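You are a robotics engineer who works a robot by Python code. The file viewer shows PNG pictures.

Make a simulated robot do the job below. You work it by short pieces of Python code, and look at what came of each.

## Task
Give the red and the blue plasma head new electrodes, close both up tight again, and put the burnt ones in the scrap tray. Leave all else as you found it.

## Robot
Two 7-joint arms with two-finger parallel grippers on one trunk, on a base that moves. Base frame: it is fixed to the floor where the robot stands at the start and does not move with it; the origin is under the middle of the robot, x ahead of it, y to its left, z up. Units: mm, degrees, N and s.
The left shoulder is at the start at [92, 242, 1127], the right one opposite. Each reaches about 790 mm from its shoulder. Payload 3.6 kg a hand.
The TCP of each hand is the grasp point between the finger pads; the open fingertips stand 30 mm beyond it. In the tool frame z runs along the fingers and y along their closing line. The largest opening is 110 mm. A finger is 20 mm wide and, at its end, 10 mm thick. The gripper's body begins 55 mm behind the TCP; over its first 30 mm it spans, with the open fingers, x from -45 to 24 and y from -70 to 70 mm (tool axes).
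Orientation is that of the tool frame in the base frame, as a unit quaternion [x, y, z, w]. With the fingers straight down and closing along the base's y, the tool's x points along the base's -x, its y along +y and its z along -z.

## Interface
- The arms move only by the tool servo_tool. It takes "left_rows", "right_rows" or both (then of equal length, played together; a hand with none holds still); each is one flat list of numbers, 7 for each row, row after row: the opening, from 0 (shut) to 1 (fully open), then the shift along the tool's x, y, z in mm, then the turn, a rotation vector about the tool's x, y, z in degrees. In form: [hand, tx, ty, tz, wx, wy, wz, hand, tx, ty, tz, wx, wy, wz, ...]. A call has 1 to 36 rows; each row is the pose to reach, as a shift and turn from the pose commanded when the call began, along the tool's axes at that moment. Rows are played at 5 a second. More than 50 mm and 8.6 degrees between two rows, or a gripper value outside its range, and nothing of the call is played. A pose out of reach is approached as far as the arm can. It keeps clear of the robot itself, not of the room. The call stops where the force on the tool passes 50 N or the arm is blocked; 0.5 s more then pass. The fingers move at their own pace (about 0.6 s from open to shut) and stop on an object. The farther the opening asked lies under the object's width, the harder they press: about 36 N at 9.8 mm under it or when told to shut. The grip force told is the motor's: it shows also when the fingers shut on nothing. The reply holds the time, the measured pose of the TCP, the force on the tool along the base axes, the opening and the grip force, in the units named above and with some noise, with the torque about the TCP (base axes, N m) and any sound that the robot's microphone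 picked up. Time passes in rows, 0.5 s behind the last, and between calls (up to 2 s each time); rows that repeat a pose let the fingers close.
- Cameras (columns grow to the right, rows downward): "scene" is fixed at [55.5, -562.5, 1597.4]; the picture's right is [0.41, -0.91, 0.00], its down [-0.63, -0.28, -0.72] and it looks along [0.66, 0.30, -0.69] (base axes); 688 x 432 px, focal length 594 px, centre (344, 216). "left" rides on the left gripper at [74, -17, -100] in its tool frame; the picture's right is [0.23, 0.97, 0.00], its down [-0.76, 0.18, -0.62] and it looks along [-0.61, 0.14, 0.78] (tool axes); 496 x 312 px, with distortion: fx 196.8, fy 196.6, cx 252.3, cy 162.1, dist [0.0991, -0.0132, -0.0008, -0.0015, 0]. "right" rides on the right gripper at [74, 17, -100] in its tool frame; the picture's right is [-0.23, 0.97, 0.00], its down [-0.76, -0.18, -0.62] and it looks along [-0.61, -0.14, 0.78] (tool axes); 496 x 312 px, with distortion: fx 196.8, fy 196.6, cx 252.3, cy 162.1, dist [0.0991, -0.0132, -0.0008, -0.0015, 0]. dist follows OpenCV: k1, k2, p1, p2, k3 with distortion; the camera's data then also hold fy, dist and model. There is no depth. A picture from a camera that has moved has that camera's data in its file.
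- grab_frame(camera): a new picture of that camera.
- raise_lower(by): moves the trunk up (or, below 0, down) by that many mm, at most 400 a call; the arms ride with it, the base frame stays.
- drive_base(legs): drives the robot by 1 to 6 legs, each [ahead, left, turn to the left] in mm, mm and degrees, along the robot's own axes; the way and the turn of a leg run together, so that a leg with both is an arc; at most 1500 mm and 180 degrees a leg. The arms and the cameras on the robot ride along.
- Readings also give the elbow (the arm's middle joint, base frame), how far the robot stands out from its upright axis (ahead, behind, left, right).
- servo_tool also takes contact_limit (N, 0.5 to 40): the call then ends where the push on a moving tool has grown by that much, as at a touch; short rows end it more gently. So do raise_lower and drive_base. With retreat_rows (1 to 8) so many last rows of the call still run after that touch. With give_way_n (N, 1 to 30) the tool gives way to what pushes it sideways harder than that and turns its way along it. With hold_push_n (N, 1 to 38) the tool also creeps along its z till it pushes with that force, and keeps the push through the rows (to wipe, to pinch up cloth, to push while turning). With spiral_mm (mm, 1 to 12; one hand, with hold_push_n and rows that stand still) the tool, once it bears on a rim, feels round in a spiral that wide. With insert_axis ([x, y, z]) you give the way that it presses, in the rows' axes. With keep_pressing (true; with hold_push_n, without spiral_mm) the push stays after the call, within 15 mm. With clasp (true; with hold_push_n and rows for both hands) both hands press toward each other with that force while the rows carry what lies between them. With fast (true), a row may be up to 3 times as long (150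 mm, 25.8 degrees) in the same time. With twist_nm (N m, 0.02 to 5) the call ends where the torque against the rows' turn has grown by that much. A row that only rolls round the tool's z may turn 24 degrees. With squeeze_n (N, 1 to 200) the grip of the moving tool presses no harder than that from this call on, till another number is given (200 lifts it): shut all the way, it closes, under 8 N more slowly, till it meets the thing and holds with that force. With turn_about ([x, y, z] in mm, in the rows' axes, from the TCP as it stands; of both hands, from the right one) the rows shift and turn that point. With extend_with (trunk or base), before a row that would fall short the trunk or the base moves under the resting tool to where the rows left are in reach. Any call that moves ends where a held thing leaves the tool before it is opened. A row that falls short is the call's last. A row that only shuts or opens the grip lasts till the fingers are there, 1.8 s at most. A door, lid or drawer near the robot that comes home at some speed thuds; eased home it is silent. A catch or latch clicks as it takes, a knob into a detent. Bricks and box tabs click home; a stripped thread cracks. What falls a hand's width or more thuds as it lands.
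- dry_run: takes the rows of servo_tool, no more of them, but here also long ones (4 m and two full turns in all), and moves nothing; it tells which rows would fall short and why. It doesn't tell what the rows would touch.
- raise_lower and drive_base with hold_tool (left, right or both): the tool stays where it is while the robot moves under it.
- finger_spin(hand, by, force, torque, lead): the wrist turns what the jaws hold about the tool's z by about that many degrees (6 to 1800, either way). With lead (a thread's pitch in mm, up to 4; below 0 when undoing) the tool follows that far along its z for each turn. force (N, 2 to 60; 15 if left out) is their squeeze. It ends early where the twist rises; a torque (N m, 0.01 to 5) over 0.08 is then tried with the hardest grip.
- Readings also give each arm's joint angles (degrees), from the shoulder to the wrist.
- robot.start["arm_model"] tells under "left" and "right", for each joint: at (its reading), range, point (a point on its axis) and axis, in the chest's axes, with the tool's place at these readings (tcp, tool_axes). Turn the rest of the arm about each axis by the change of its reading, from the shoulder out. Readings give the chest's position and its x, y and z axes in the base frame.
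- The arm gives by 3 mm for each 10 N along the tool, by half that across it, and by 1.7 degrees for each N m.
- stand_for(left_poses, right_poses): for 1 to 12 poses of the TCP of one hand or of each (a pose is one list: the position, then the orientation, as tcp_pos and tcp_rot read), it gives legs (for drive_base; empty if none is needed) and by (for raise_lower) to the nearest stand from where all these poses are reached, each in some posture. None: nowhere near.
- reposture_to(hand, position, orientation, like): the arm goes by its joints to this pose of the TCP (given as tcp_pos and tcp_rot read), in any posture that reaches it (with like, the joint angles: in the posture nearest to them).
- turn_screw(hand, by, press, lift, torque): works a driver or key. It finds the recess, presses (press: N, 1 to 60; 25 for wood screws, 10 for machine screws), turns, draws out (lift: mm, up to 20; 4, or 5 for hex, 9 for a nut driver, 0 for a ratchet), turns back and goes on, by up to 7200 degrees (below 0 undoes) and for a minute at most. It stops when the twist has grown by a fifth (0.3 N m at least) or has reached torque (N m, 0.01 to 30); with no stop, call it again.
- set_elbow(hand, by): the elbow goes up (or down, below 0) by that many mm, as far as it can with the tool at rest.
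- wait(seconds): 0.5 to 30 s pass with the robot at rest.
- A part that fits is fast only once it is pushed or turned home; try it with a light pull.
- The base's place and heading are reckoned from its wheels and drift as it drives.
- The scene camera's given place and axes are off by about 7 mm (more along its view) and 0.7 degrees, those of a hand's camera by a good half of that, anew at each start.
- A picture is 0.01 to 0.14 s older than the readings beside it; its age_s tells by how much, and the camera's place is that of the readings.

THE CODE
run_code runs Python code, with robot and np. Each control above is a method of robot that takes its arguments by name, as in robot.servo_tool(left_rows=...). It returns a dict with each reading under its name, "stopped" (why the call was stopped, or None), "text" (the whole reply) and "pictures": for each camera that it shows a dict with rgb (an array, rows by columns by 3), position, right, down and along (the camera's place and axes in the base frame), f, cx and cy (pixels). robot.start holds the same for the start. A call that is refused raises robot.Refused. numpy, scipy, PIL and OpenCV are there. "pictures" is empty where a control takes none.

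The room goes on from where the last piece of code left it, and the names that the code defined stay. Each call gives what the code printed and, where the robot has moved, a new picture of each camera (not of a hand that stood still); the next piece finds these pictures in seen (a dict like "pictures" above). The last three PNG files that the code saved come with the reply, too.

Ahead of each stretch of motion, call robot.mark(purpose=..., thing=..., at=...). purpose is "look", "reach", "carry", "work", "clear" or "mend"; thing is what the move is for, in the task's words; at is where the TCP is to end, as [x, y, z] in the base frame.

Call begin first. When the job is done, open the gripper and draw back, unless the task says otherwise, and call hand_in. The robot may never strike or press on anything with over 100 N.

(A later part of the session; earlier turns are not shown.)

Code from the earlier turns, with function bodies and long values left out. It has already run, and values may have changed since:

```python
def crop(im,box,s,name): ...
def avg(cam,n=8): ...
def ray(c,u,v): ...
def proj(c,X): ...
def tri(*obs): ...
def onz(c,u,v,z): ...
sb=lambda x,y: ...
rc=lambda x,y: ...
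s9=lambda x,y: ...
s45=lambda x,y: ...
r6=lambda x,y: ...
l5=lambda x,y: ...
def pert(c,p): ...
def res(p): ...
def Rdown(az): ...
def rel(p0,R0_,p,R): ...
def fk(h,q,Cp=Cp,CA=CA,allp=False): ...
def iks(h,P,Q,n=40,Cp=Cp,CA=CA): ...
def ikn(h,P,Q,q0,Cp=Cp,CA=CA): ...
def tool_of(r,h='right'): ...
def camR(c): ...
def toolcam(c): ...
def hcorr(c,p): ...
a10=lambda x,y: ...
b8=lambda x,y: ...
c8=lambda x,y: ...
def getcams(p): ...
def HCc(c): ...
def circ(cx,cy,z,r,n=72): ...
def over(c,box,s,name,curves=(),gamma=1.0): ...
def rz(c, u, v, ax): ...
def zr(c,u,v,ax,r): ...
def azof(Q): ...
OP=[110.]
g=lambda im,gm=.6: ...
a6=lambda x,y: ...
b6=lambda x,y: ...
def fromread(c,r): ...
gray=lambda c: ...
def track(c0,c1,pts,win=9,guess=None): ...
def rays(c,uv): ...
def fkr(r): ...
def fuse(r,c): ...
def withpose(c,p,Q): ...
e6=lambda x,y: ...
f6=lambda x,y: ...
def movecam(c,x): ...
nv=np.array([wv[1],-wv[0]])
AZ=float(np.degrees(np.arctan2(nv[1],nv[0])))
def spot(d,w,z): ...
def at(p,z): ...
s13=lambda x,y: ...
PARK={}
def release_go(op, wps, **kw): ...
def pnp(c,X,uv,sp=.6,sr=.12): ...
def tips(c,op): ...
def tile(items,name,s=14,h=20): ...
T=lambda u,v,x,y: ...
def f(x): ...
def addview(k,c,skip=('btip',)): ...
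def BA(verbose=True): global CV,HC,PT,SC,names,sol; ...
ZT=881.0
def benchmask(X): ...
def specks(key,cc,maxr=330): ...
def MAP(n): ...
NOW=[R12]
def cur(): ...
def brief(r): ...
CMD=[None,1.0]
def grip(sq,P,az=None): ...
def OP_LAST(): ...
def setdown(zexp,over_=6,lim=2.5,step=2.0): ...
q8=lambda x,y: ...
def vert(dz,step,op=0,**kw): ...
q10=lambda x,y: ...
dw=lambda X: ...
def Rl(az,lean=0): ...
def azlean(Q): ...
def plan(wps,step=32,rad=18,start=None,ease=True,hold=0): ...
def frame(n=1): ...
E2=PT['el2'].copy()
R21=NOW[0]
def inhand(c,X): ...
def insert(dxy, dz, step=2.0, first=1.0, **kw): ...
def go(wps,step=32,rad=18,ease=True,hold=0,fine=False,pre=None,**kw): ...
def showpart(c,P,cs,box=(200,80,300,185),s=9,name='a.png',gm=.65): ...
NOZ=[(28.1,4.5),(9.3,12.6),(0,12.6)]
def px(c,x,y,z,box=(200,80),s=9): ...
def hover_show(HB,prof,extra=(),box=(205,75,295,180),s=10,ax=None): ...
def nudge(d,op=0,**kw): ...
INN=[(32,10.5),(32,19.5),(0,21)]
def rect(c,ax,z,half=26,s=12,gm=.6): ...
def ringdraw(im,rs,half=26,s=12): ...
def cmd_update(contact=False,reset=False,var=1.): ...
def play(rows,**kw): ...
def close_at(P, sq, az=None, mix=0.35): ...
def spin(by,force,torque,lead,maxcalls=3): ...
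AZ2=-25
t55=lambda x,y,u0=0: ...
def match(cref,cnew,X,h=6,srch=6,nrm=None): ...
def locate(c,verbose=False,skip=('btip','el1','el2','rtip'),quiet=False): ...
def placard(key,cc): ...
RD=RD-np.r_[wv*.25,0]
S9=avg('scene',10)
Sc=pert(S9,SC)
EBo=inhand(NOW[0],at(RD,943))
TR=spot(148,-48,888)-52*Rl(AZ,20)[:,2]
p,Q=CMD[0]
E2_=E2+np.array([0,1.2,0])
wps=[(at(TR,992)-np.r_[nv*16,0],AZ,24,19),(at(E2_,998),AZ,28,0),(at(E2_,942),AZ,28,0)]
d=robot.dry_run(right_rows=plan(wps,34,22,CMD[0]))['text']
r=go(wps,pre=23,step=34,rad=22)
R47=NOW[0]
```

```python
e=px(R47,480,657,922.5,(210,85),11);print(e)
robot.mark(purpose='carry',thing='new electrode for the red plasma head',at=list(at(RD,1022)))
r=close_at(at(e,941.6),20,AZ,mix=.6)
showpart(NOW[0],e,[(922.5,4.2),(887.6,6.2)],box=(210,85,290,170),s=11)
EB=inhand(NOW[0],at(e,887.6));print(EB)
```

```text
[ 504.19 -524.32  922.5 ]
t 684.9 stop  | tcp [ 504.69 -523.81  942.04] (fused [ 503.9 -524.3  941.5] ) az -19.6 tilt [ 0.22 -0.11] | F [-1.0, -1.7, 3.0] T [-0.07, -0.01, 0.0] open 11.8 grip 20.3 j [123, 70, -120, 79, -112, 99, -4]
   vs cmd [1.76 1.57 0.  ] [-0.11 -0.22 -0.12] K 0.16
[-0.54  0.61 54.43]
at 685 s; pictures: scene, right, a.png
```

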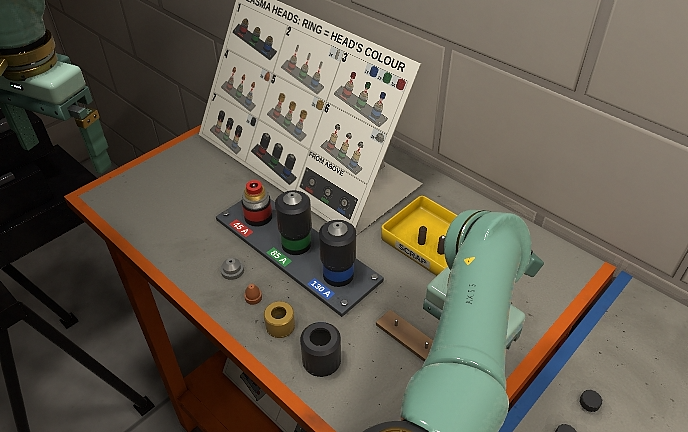

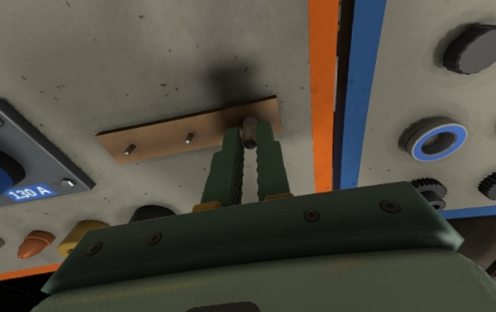

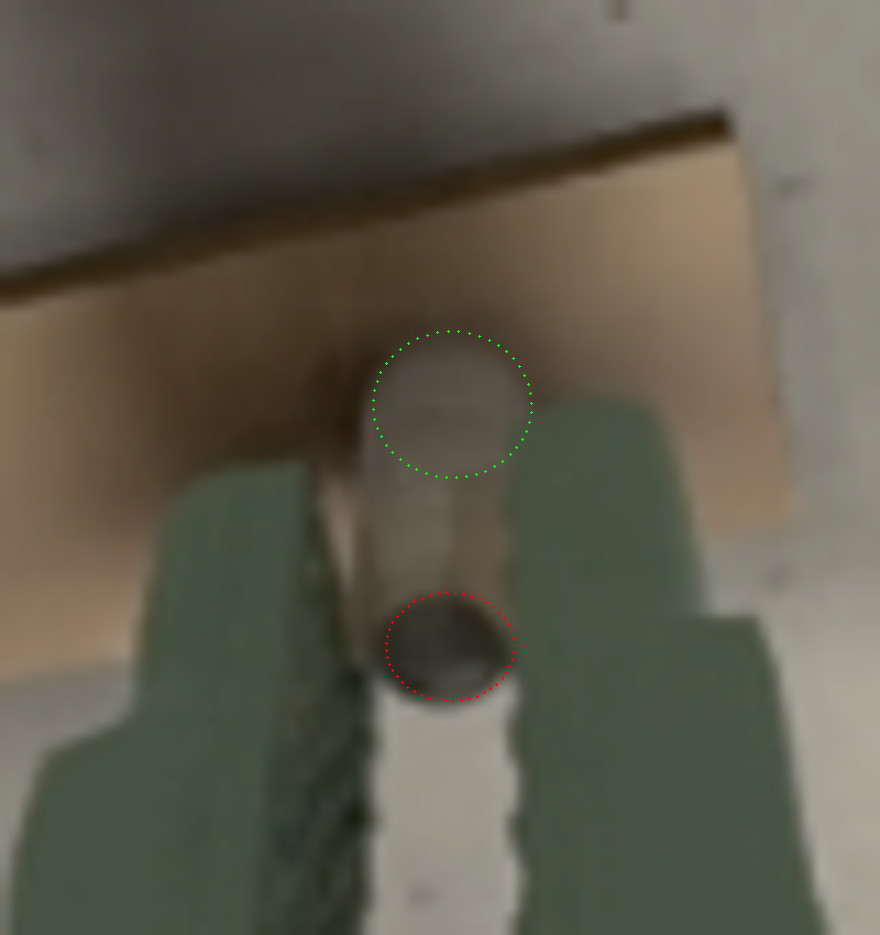

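```python
EB=np.array([0.,0.,54.4]);p,Q=CMD[0];tgt=at(RD,970)-Rdown(AZ2)@EB
wps=[(at(p,1060),AZ,0),(spot(-5,-70,1076),AZ,0),(at(tgt,1072),AZ2,0),(tgt,AZ2,0)]
rows=plan(wps,34,18,CMD[0]);d=robot.dry_run(right_rows=rows)['text'];print(d);assert 'every row' in d
r=go(wps,step=34,rad=18,hold=1)
off=hover_show(EB,[(35,4.2),(0,6.2)],[(962.5,7),(962.5,12.7)],box=(215,85,285,165),s=13,ax=RD)
print('by cmd',(CMD[0][0]+CMD[0][1]@EB-RD)[:2])
```

```text
every row is in reach
t 689.5 stop  | tcp [ 653.71 -128.72 1025.04] (fused [ 653.6 -128.1 1025.6] ) az -24.9 tilt [ 0.18 -0.28] | F [0.3, -0.1, -0.1] T [-0.01, 0.0, 0.02] open 11.7 grip 19.2 j [116, 9, -106, 43, -107, 111, 22]
   vs cmd [-1.28 -0.32  0.64] [-0.28 -0.18  0.07] K 0.10
   located 27 of 35 tcp [ 653.7  -128.74 1025.02] az -24.9 tilt [ 0.17 -0.27] shift [ 0.11 -0.67 -0.62] rms 0.16
foot [ 653.86 -128.99  970.63] off [-1.12 -0.58]
by cmd [-0.12 -0.05]
at 690 s; pictures: scene, right, a.png
```

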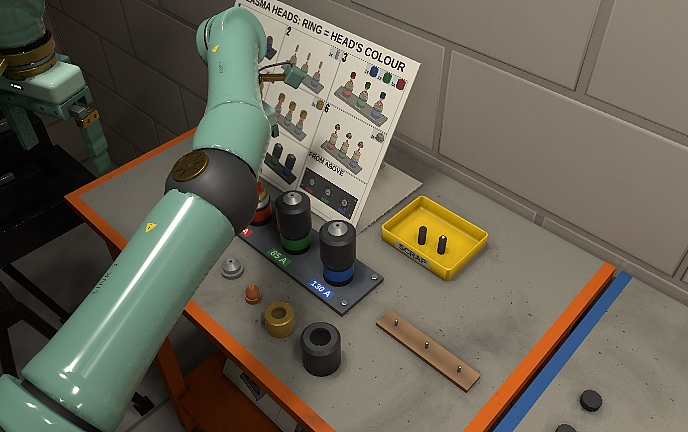

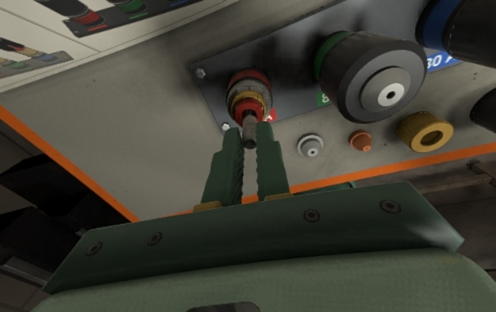

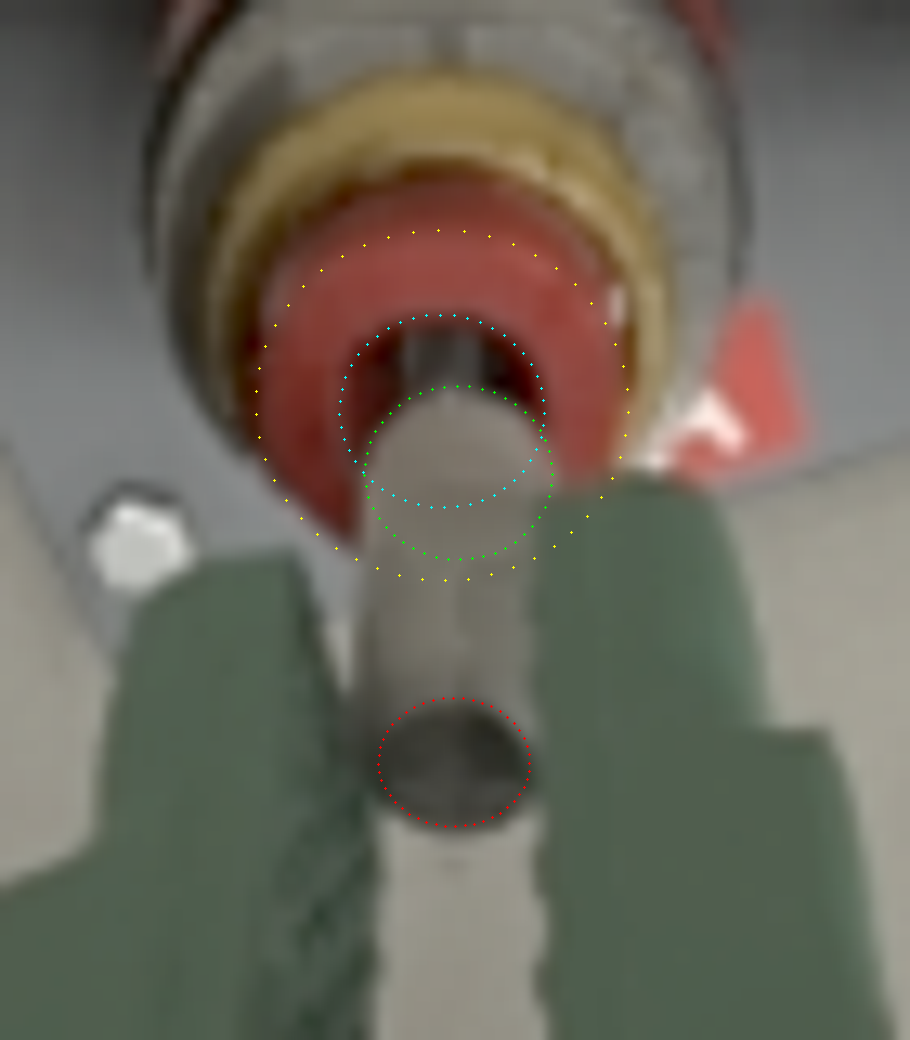

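```python
robot.mark(purpose='work',thing='new electrode for the red plasma head',at=list(at(RD,995.5)))
r=insert((.9,.45),5.5,step=2.5,first=1.5)
p,Q=cur();off=(p+Q@EB-RD)[:2];print('off',off)
assert np.linalg.norm(off)<1.5
r=insert(tuple(-.7*off),26,step=2,first=.8,contact_limit=6)
showpart(NOW[0],RD,[(976.8,4.2),(962.5,12.7)],box=(215,85,285,165),s=11)
```

```text
t 690.4 stop  | tcp [ 656.3  -129.27 1019.62] (fused [ 656.5 -127.7 1019.5] ) az -24.9 tilt [ 0.18 -0.25] | F [-0.2, -0.4, -1.1] T [-0.02, -0.01, 0.0] open 11.7 grip 19.8 j [115, 8, -106, 42, -107, 111, 21]
   vs cmd [ 0.54 -1.29  0.66] [-0.23 -0.17  0.06] K 0.37
off [ 1.49 -1.11]
Traceback (most recent call last):
  File "code98", line 5, in <module>
    assert np.linalg.norm(off)<1.5
           ^^^^^^^^^^^^^^^^^^^^^^^
AssertionError
at 690 s; pictures: scene, right
```

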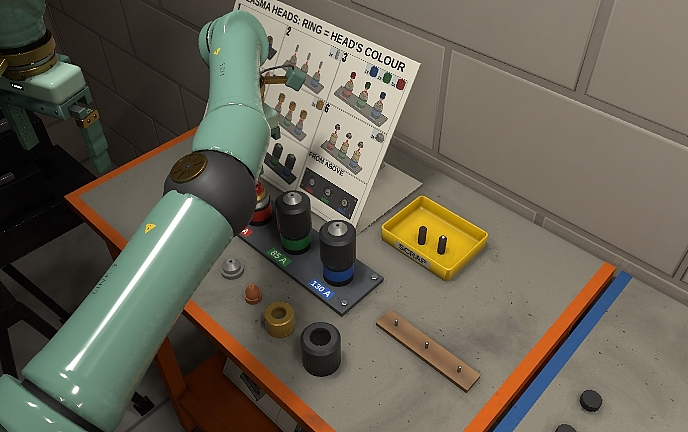

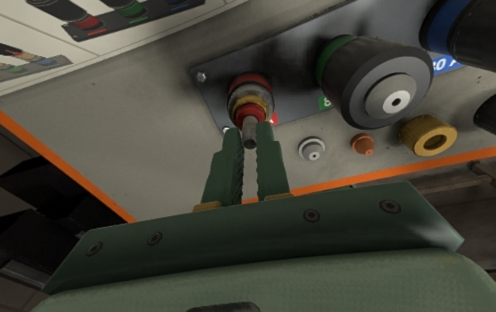

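```python
r=robot.wait(seconds=1.2);brief(r)
off=hover_show(EB,[(35,4.2),(0,6.2)],[(962.5,7),(962.5,12.7)],box=(215,85,285,165),s=13,ax=RD)
print('by cmd',(CMD[0][0]+CMD[0][1]@EB-RD)[:2])
```

```text
t 691.6 stop  | tcp [ 656.32 -128.97 1019.66] (fused [ 656.4 -127.7 1019.8] ) az -24.9 tilt [ 0.24 -0.27] | F [0.19, -0.05, -0.15] T [0.01, -0.03, -0.02] open 11.7 grip 19.4 j [115, 8, -106, 42, -107, 111, 21]
   located 32 of 38 tcp [ 656.36 -128.94 1019.64] az -24.9 tilt [ 0.22 -0.26] shift [-0.07 -1.27 -0.14] rms 0.18
foot [ 656.57 -129.19  965.24] off [ 1.58 -0.78]
by cmd [ 1.03 -0.14]
at 692 s; pictures: scene, a.png
```

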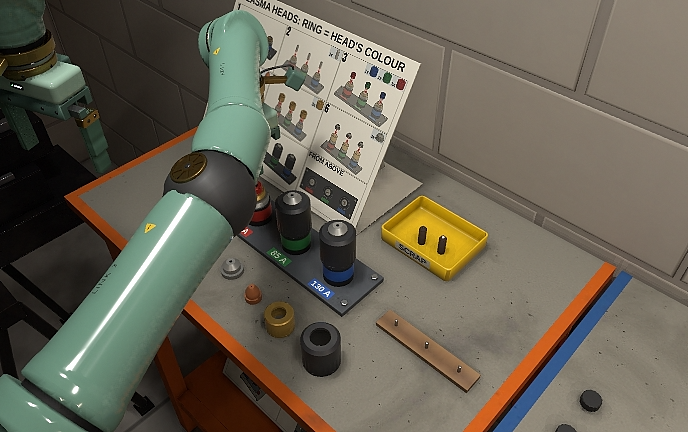

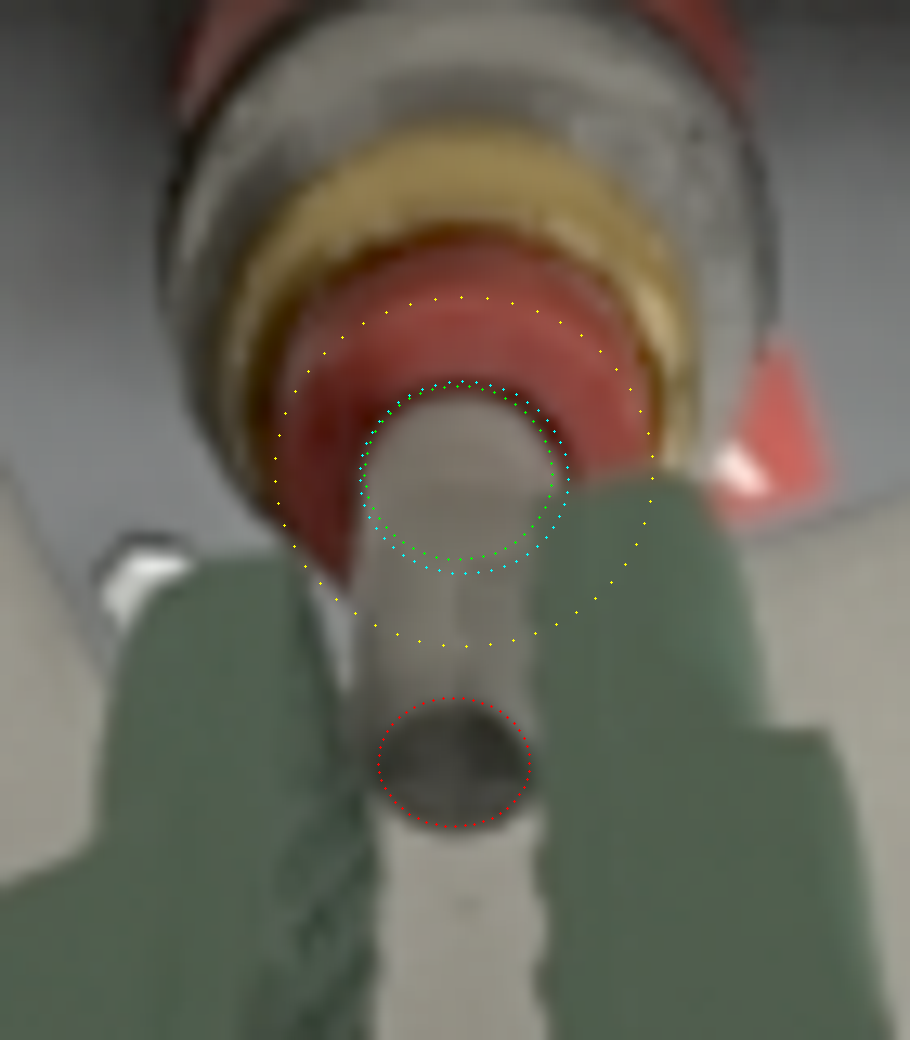

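```python
CMD[0]=(cur()[0],CMD[0][1])
r=nudge((-1.3,.65,-.8))
p,Q=cur();off=(p+Q@(EB+[-.3,0,0])-RD)[:2];print('off',off)
assert np.linalg.norm(off)<.9
r=insert(tuple(-.7*off),25.5,step=2,first=.8,contact_limit=6)
showpart(NOW[0],RD,[(976.8,4.2),(962.5,12.7)],box=(215,85,285,165),s=11)
```

```text
t 692.2 stop  | tcp [ 655.42 -128.07 1018.44] (fused [ 655.8 -127.4 1018.7] ) az -24.9 tilt [ 0.17 -0.27] | F [0.0, -0.3, 0.1] T [-0.02, -0.04, 0.01] open 11.7 grip 19.7 j [115, 8, -106, 42, -107, 110, 22]
   vs cmd [ 0.4   0.24 -0.41] [-0.19 -0.12  0.03] K 0.32
off [0.33 0.21]
t 695.6 stop stopped in row 14 (right hand): the force on the tool change | tcp [ 654.35 -127.86  995.86] (fused [ 654.5 -127.5  996. ] ) az -25.0 tilt [ 0.29 -0.23] | F [2.1, -0.7, 0.7] T [-0.03, -0.06, -0.01] open 11.7 grip 19.7 j [113, 9, -105, 45, -107, 107, 25]
   vs cmd [-0.89  0.62  0.  ] [-0.1  -0.2   0.02] K 0.12
at 696 s; pictures: scene, right, a.png
```

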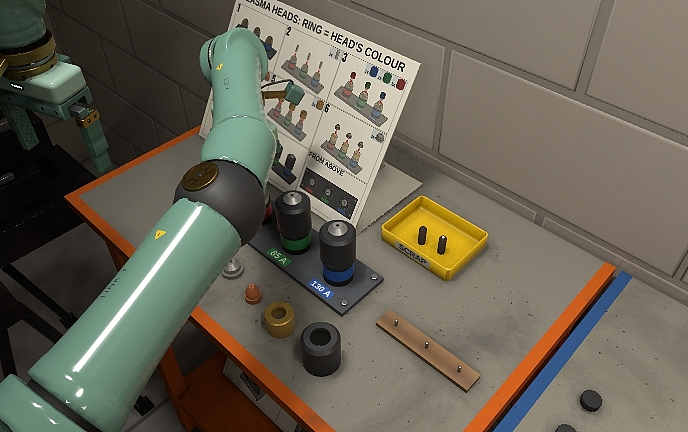

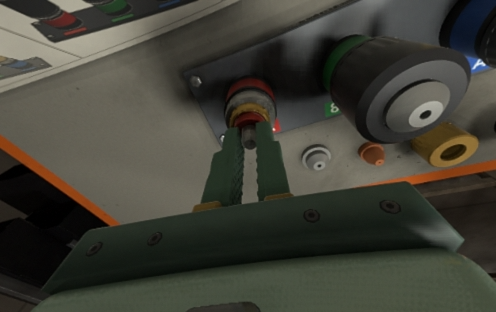

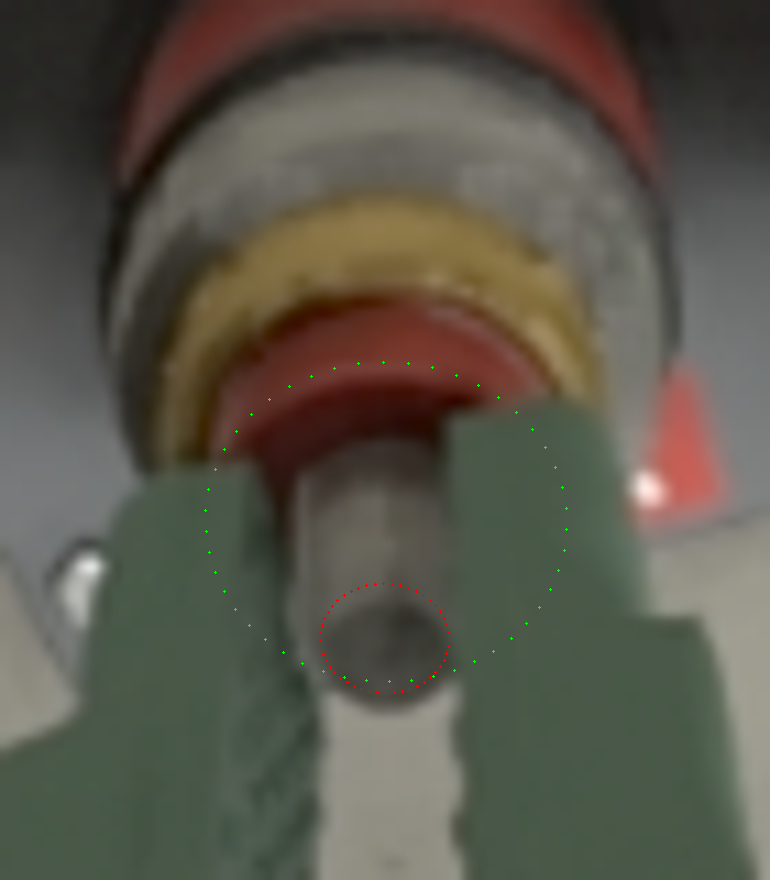

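```python
def scene_check():
    S=avg('scene',6);c=pert(S,SC);cs=[]
    for n,z,r_ in(('nozzle',28,4.5),('shield',22.3,7),('inner',32,19.5),('outer',55,22.5)):
        P_=PARK[n] if not isinstance(PARK[n],tuple) else PARK[n][0];cs.append(circ(P_[0],P_[1],ZT+z,r_,30))
    over(c,(210,245,355,385),6,'b.png',cs,.8)
scene_check()
p,Q=CMD[0];N_=PARK['nozzle']
robot.mark(purpose='reach',thing='nozzle of the red plasma head',at=list(at(N_,914.5)))
r=go([(at(p,1048),AZ2,32),(at(N_,1042),AZ,38),(at(N_,915),AZ,38)],pre=26,step=34,rad=18)
showpart(NOW[0],N_,[(ZT+z,r_) for z,r_ in NOZ])
```

```text
t 698.6 stop  | tcp [ 504.67 -204.18  915.05] (fused [ 503.7 -202.9  913.9] ) az -19.6 tilt [-0.02  0.24] | F [0.0, 0.1, 0.3] T [0.04, -0.01, 0.01] open 37.9 grip 0.1 j [109, 43, -105, 104, -116, 95, 51]
   vs cmd [-1.48  0.73  0.05] [ 0.24  0.02 -0.08] K 0.09
at 699 s; pictures: scene, right, b.png, a.png
```

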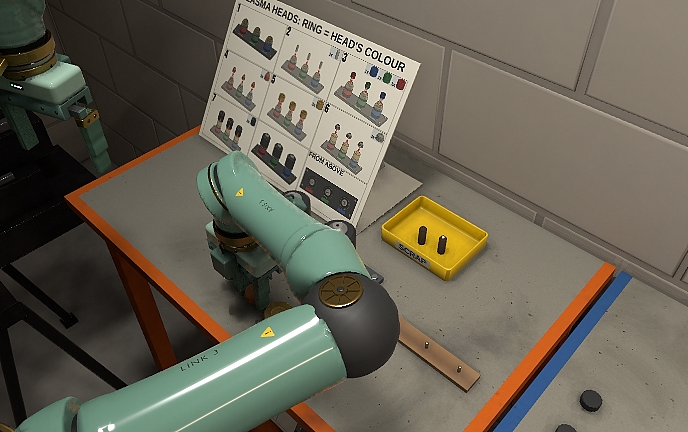

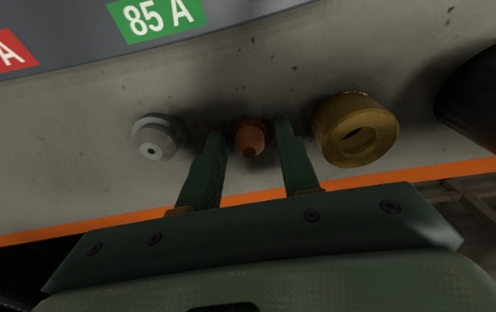

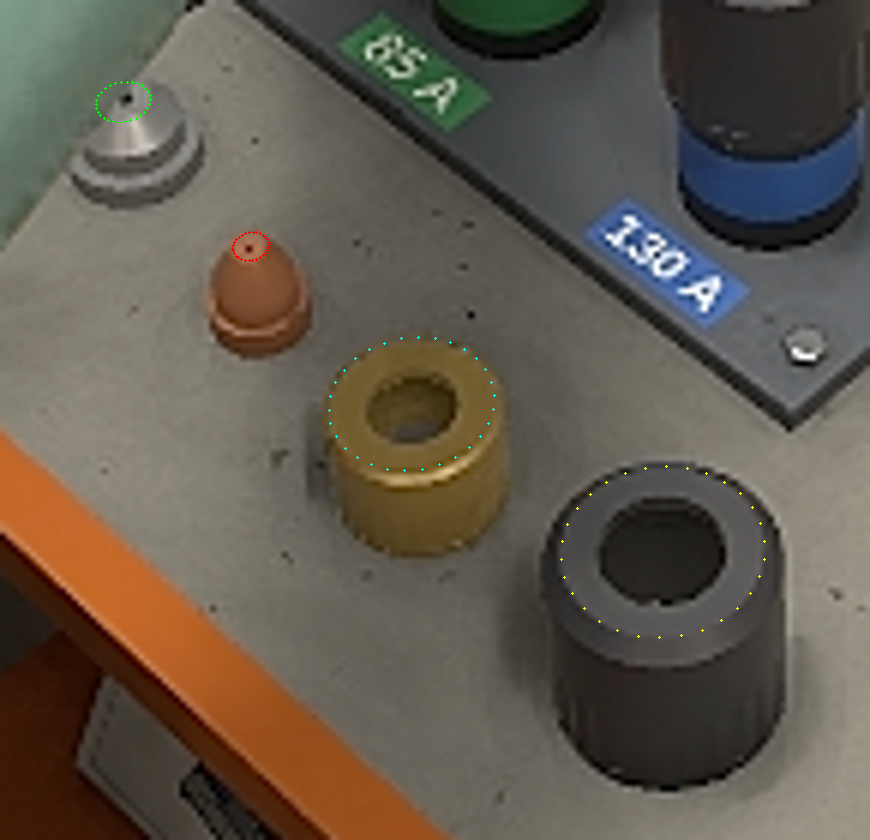

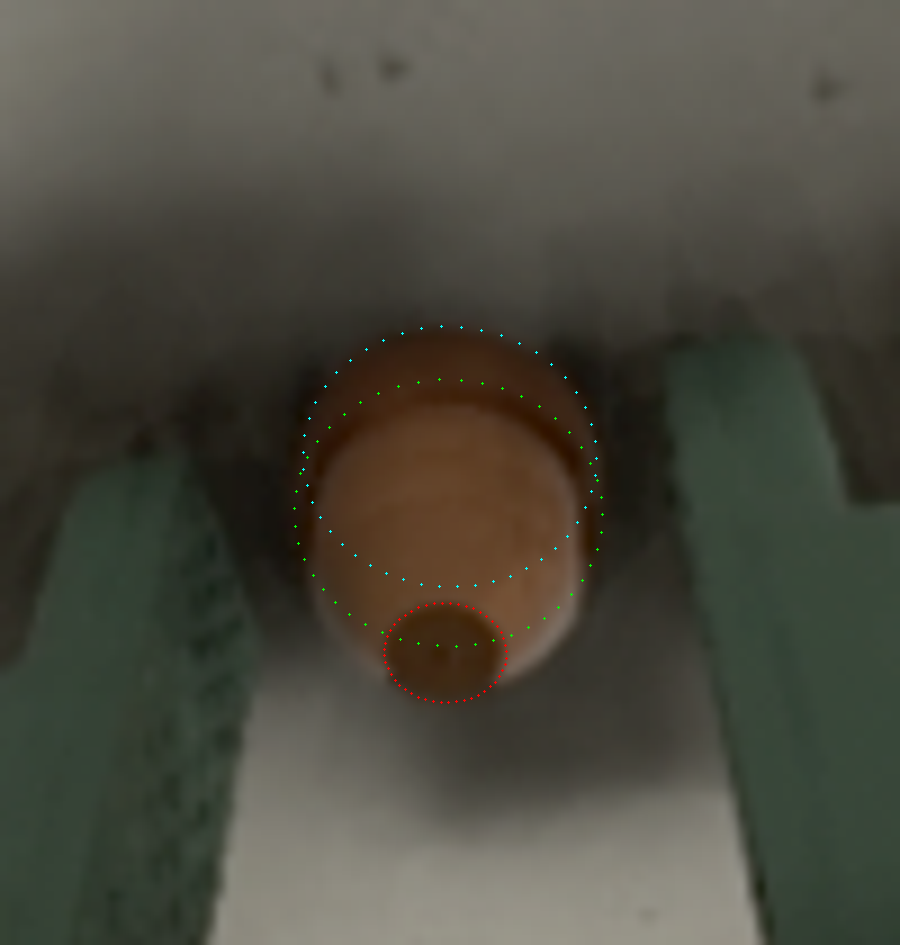

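```python
robot.mark(purpose='carry',thing='nozzle of the red plasma head',at=list(at(RD,1015)))
r=close_at(at(N_,913.8),12,AZ,mix=1)
assert 24<r['right_opening']<26.5 and r['right_grasp_force']>6
NB=inhand(NOW[0],at(N_,ZT));NB[1]=.1;print(NB)
p,Q=CMD[0];tgt=at(RD,983)-Rdown(AZ2)@NB
r=go([(at(p,1046),AZ,0),(at(tgt,1052),AZ2,0),(tgt,AZ2,0)],rad=16,step=32)
off=hover_show(NB,[NOZ[0],NOZ[2]],[(976.8,4.2),(962.5,12.7)],ax=RD)
print('by cmd',(CMD[0][0]+CMD[0][1]@NB-RD)[:2])
```

```text
t 699.9 stop  | tcp [ 506.5  -205.26  914.19] (fused [ 505.6 -204.2  913.5] ) az -19.6 tilt [-0.02  0.2 ] | F [-0.4, 0.6, 1.0] T [0.0, 0.02, 0.0] open 25.0 grip 10.4 j [109, 43, -105, 104, -116, 95, 50]
   vs cmd [-1.    0.31  0.44] [ 0.2   0.02 -0.06] K 0.35
[-0.4  0.1 33.2]
t 702.9 stop  | tcp [ 655.31 -128.84 1016.52] (fused [ 655.8 -128.6 1016.4] ) az -25.0 tilt [-0.16  0.14] | F [-0.4, -0.5, -0.8] T [-0.02, -0.03, 0.02] open 25.0 grip 10.4 j [114, 8, -105, 42, -107, 111, 22]
   vs cmd [-0.08 -0.36  0.33] [ 0.14  0.16 -0.03] K 0.08
   located 32 of 37 tcp [ 655.2  -128.89 1016.42] az -25.0 tilt [-0.1   0.15] shift [-0.56 -0.29  0.06] rms 0.19
foot [ 654.74 -128.73  983.23] off [-0.25 -0.32]
by cmd [-0.01 -0.02]
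at 703 s; pictures: scene, right, a.png
```

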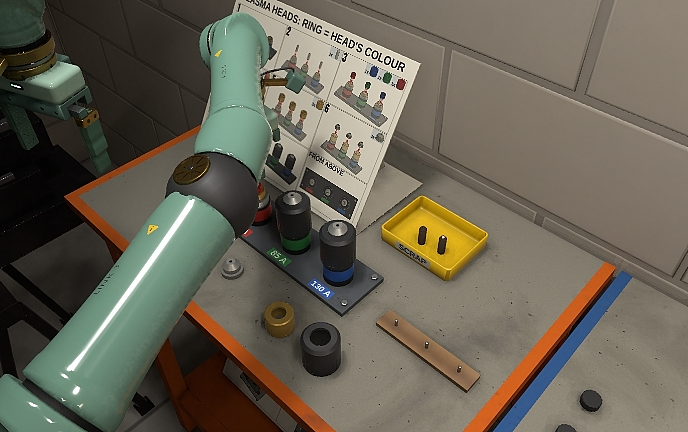

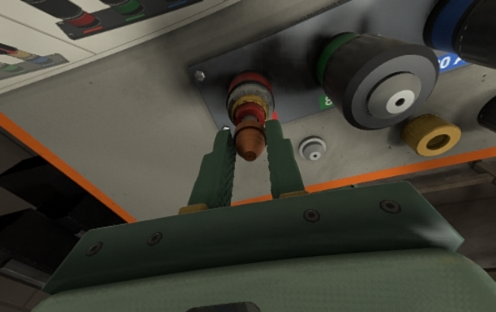

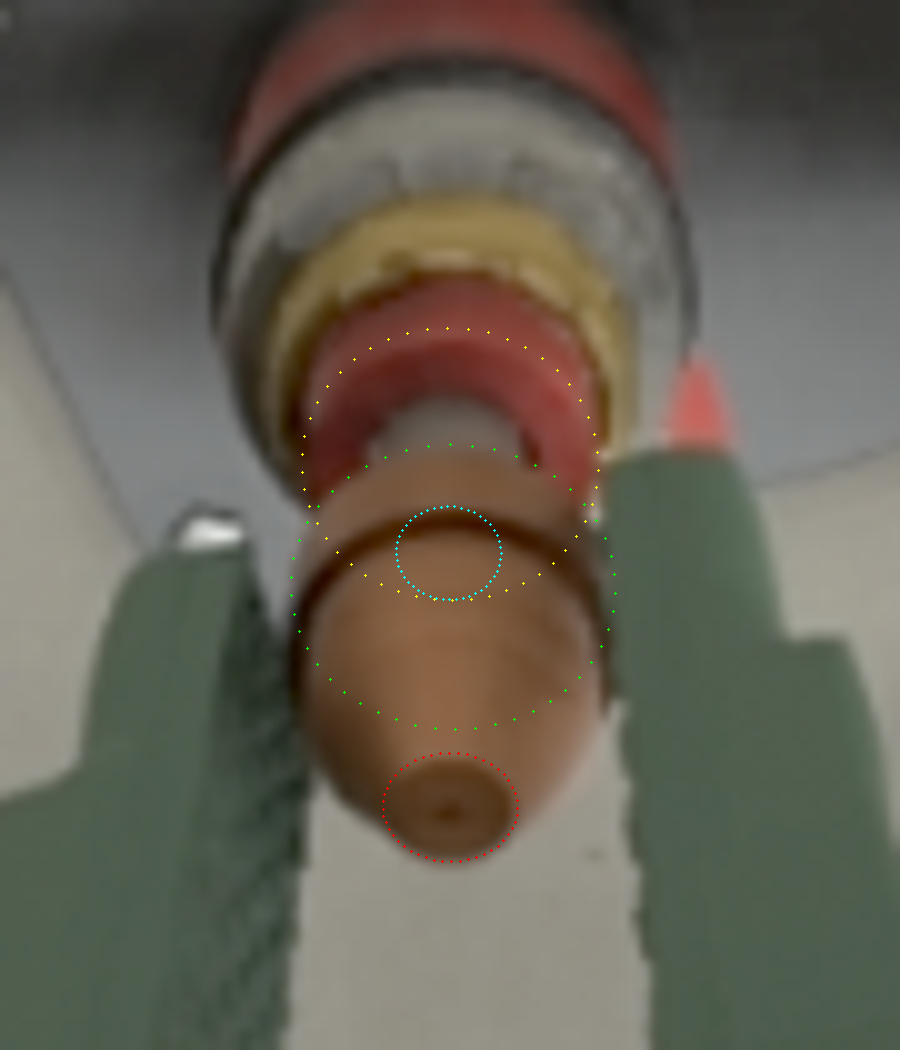

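```python
NB=NB+[-.25,0,0]
robot.mark(purpose='work',thing='nozzle of the red plasma head',at=list(at(RD,996)))
r=insert((.5,.1),24,step=3,first=2,contact_limit=4)
off=hover_show(NB,[NOZ[0],NOZ[2]],[(990.8,4.5)],ax=RD)
```

```text
t 705.4 stop stopped in row 9 (right hand): the force on the tool changed | tcp [ 655.87 -129.13  995.41] (fused [ 656.1 -128.7  995.6] ) az -25.1 tilt [-0.11  0.2 ] | F [0.3, 0.4, -0.5] T [0.02, 0.01, 0.0] open 25.0 grip 10.2 j [112, 9, -105, 44, -108, 108, 24]
   vs cmd [-0.06 -0.78  0.  ] [ 0.19  0.1  -0.06] K 0.31
   located 26 of 29 tcp [ 655.87 -129.13  995.42] az -25.1 tilt [-0.12  0.2 ] shift [-0.19 -0.4  -0.19] rms 0.11
foot [ 655.17 -128.83  962.22] off [ 0.19 -0.42]
at 705 s; pictures: scene, right, a.png
```

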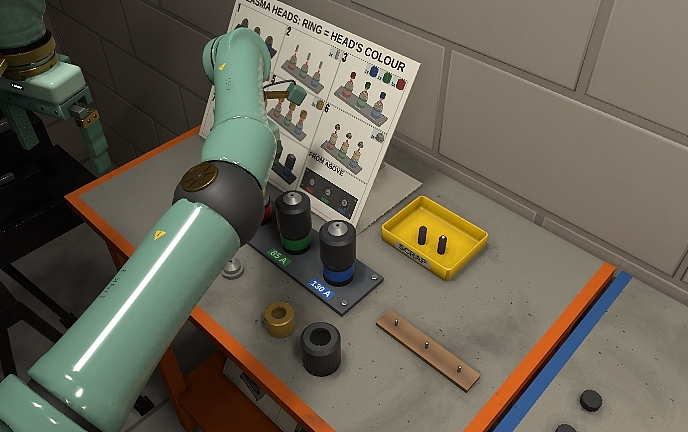

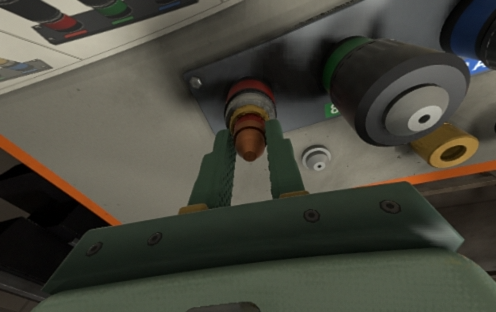

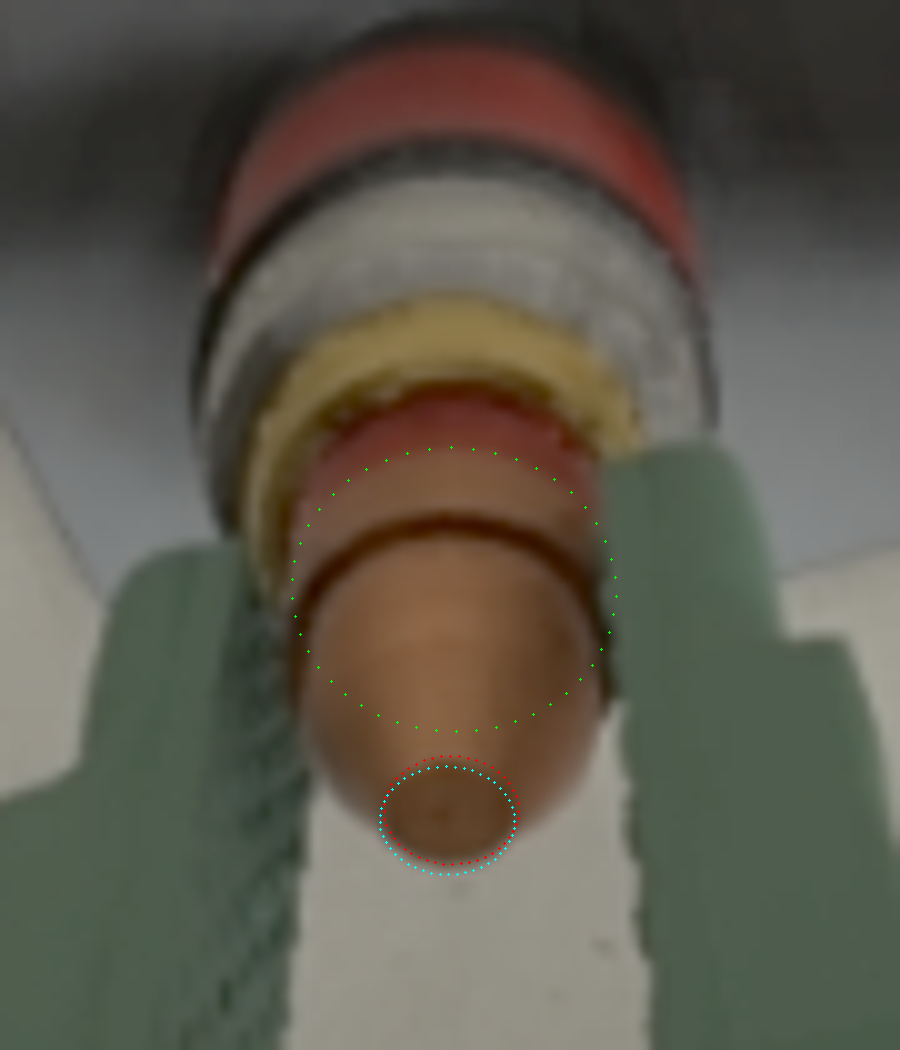

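```python
p,Q=CMD[0];I_=PARK['inner'][0]+[-.5,0,0]
robot.mark(purpose='reach',thing='inner cap of the red plasma head',at=list(at(I_,917)))
r=go([(at(p,1050),AZ2,42),(at(I_,1042),AZ,55),(at(I_,917.5),AZ,55)],pre=38,step=34,rad=18)
showpart(NOW[0],I_,[(ZT+z,r_) for z,r_ in INN],box=(190,80,310,200),s=8)
```

```text
t 709.0 stop  | tcp [ 475.67 -266.55  917.73] (fused [ 474.8 -265.2  917.1] ) az -19.6 tilt [-0.22  0.15] | F [-0.5, 0.9, -0.6] T [-0.03, 0.02, 0.01] open 55.2 grip 0.0 j [111, 55, -106, 112, -117, 96, 46]
   vs cmd [-1.39 -0.33  0.23] [ 0.15  0.22 -0.06] K 0.08
at 709 s; pictures: scene, right, a.png
```

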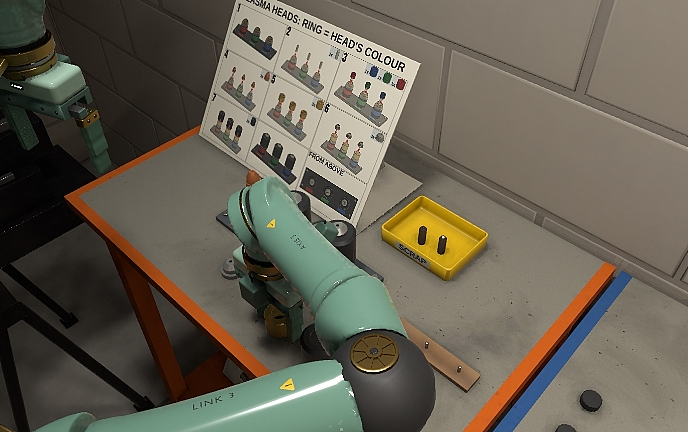

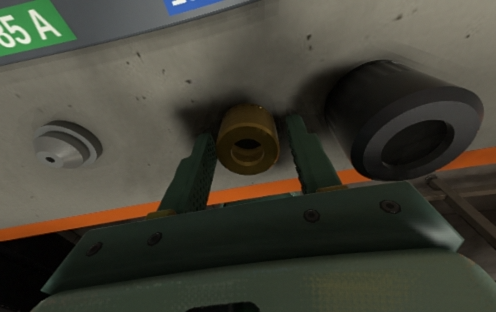

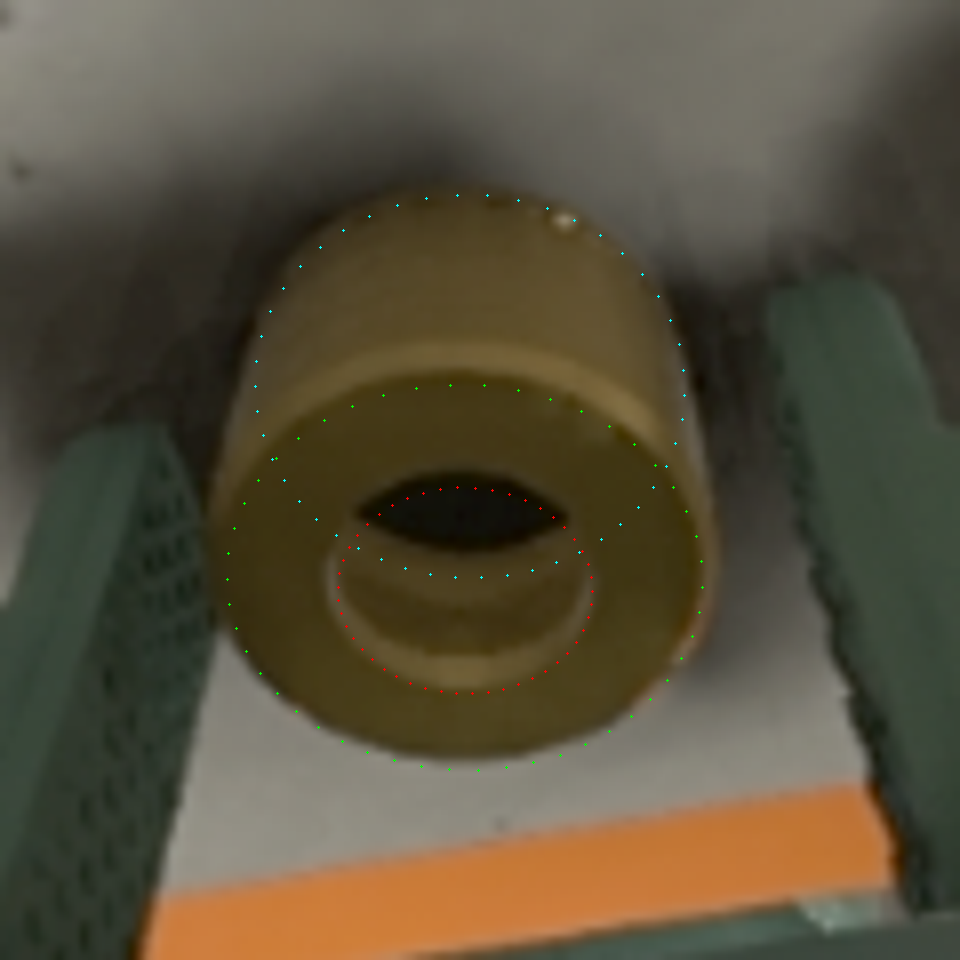

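```python
i_=I_+px(NOW[0],461,579,913,(190,80),8)-px(NOW[0],465,590,913,(190,80),8);print(i_)
robot.mark(purpose='carry',thing='inner cap of the red plasma head',at=list(at(RD,1000)))
r=close_at(at(i_,917),20,AZ,mix=1)
assert 40.5<r['right_opening']<43.5 and r['right_grasp_force']>10
IB=inhand(NOW[0],at(i_,ZT));IB[1]=0.1;print(IB)
p,Q=CMD[0];tgt=at(RD,975)-Rdown(AZ2)@IB
r=go([(at(p,1050),AZ,0),(at(tgt,1056),AZ2,0),(tgt,AZ2,0)],rad=16,step=30)
off=hover_show(IB,INN,[(990.8,4.5),(952,16.8)],box=(190,70,310,190),s=8,ax=RD)
print('by cmd',(CMD[0][0]+CMD[0][1]@IB-RD)[:2])
```

```text
[ 478.17 -266.55  919.32]
t 710.1 stop  | tcp [ 479.   -265.69  917.78] (fused [ 478.3 -264.1  917.4] ) az -19.5 tilt [ 0.16 -0.03] | F [-0.7, -0.3, 2.2] T [0.03, 0.12, 0.03] open 42.4 grip 18.2 j [111, 55, -106, 111, -117, 96, 46]
   vs cmd [-0.45  0.56  0.99] [-0.03 -0.16  0.05] K 0.34
[-0.59  0.1  36.77]
t 713.8 stop  | tcp [ 655.4  -128.05 1012.16] (fused [ 655.3 -127.8 1012.6] ) az -25.1 tilt [-0.17 -0.  ] | F [-0.1, -0.1, -0.9] T [0.0, -0.02, 0.04] open 42.4 grip 17.7 j [114, 8, -105, 42, -108, 110, 22]
   vs cmd [-0.17  0.52  0.39] [-0.    0.17 -0.15] K 0.08
   located 35 of 39 tcp [ 655.44 -128.01 1012.18] az -25.1 tilt [-0.17 -0.02] shift [ 0.18 -0.21 -0.39] rms 0.16
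foot [ 654.75 -127.86  975.41] off [-0.24  0.55]
by cmd [-0.02  0.04]
at 714 s; pictures: scene, right, a.png
```

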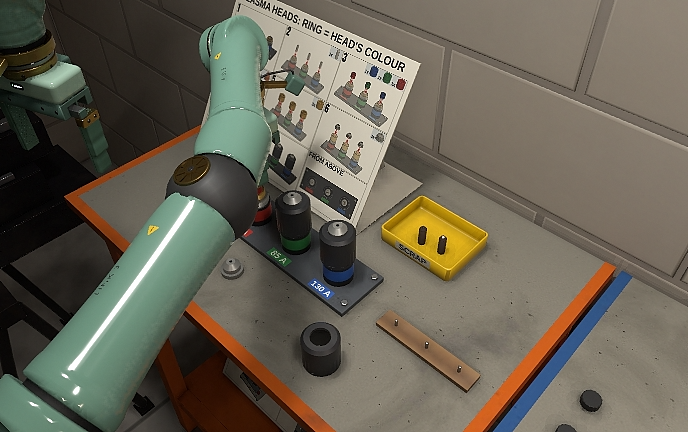

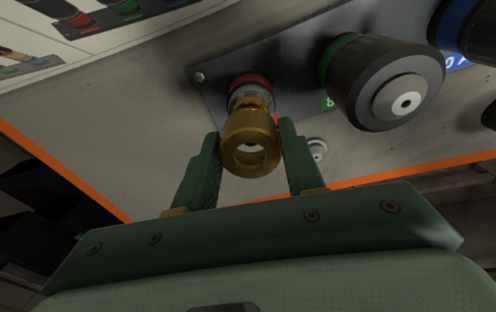

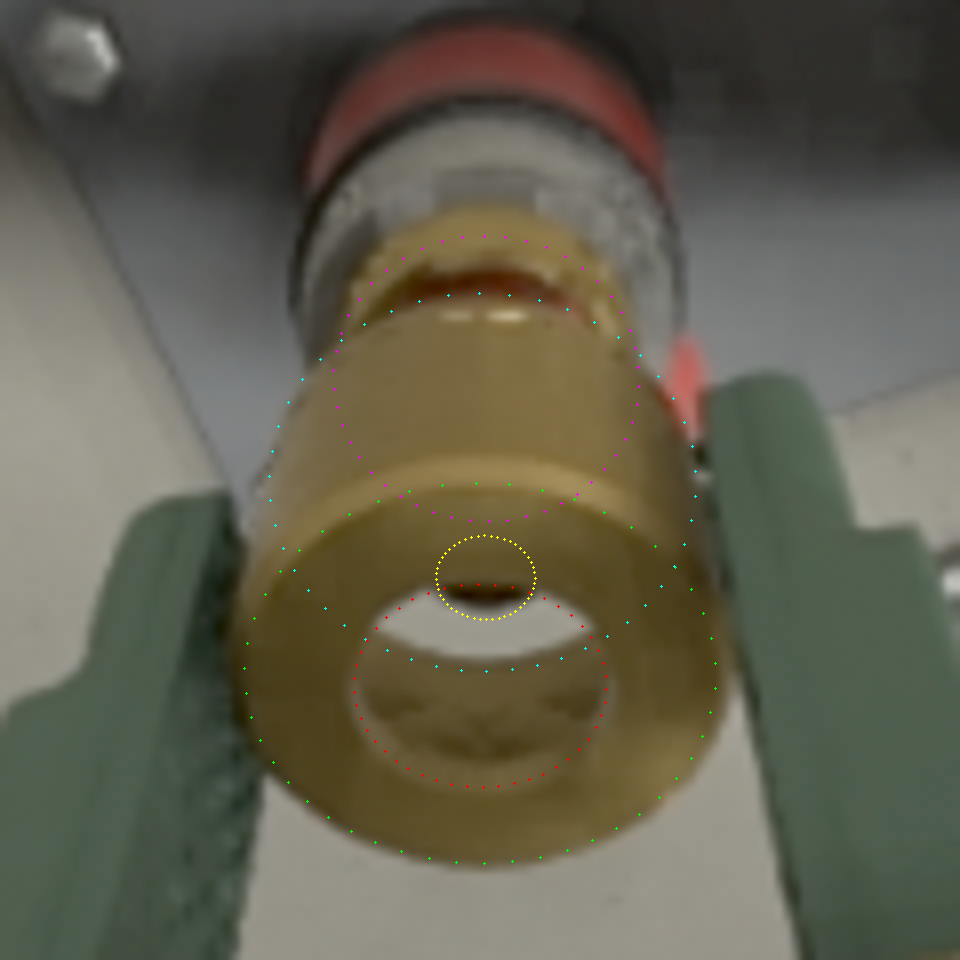

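```python
IB=IB+[-.35,0,0]
robot.mark(purpose='work',thing='inner cap of the red plasma head',at=list(at(RD,986)))
r=insert((.5,-.3),29,step=2.5,first=2,contact_limit=4)
off=hover_show(IB,INN,[(990.8,4.5)],box=(190,70,310,190),s=8,ax=RD)
```

```text
t 716.7 stop stopped in row 12 (right hand): the force on the tool change | tcp [ 655.8  -128.61  985.48] (fused [ 655.6 -128.4  985.5] ) az -25.1 tilt [-0.11 -0.08] | F [2.2, -0.5, -0.3] T [-0.02, -0.09, 0.02] open 42.4 grip 18.0 j [111, 9, -105, 44, -108, 107, 24]
   vs cmd [-0.58  0.29  0.  ] [-0.08  0.1  -0.06] K 0.13
   located 27 of 31 tcp [ 655.8  -128.61  985.48] az -25.1 tilt [-0.11 -0.08] shift [ 0.23 -0.2   0.02] rms 0.14
foot [ 654.83 -128.35  948.7 ] off [-0.16  0.05]
at 717 s; pictures: scene, right, a.png
```

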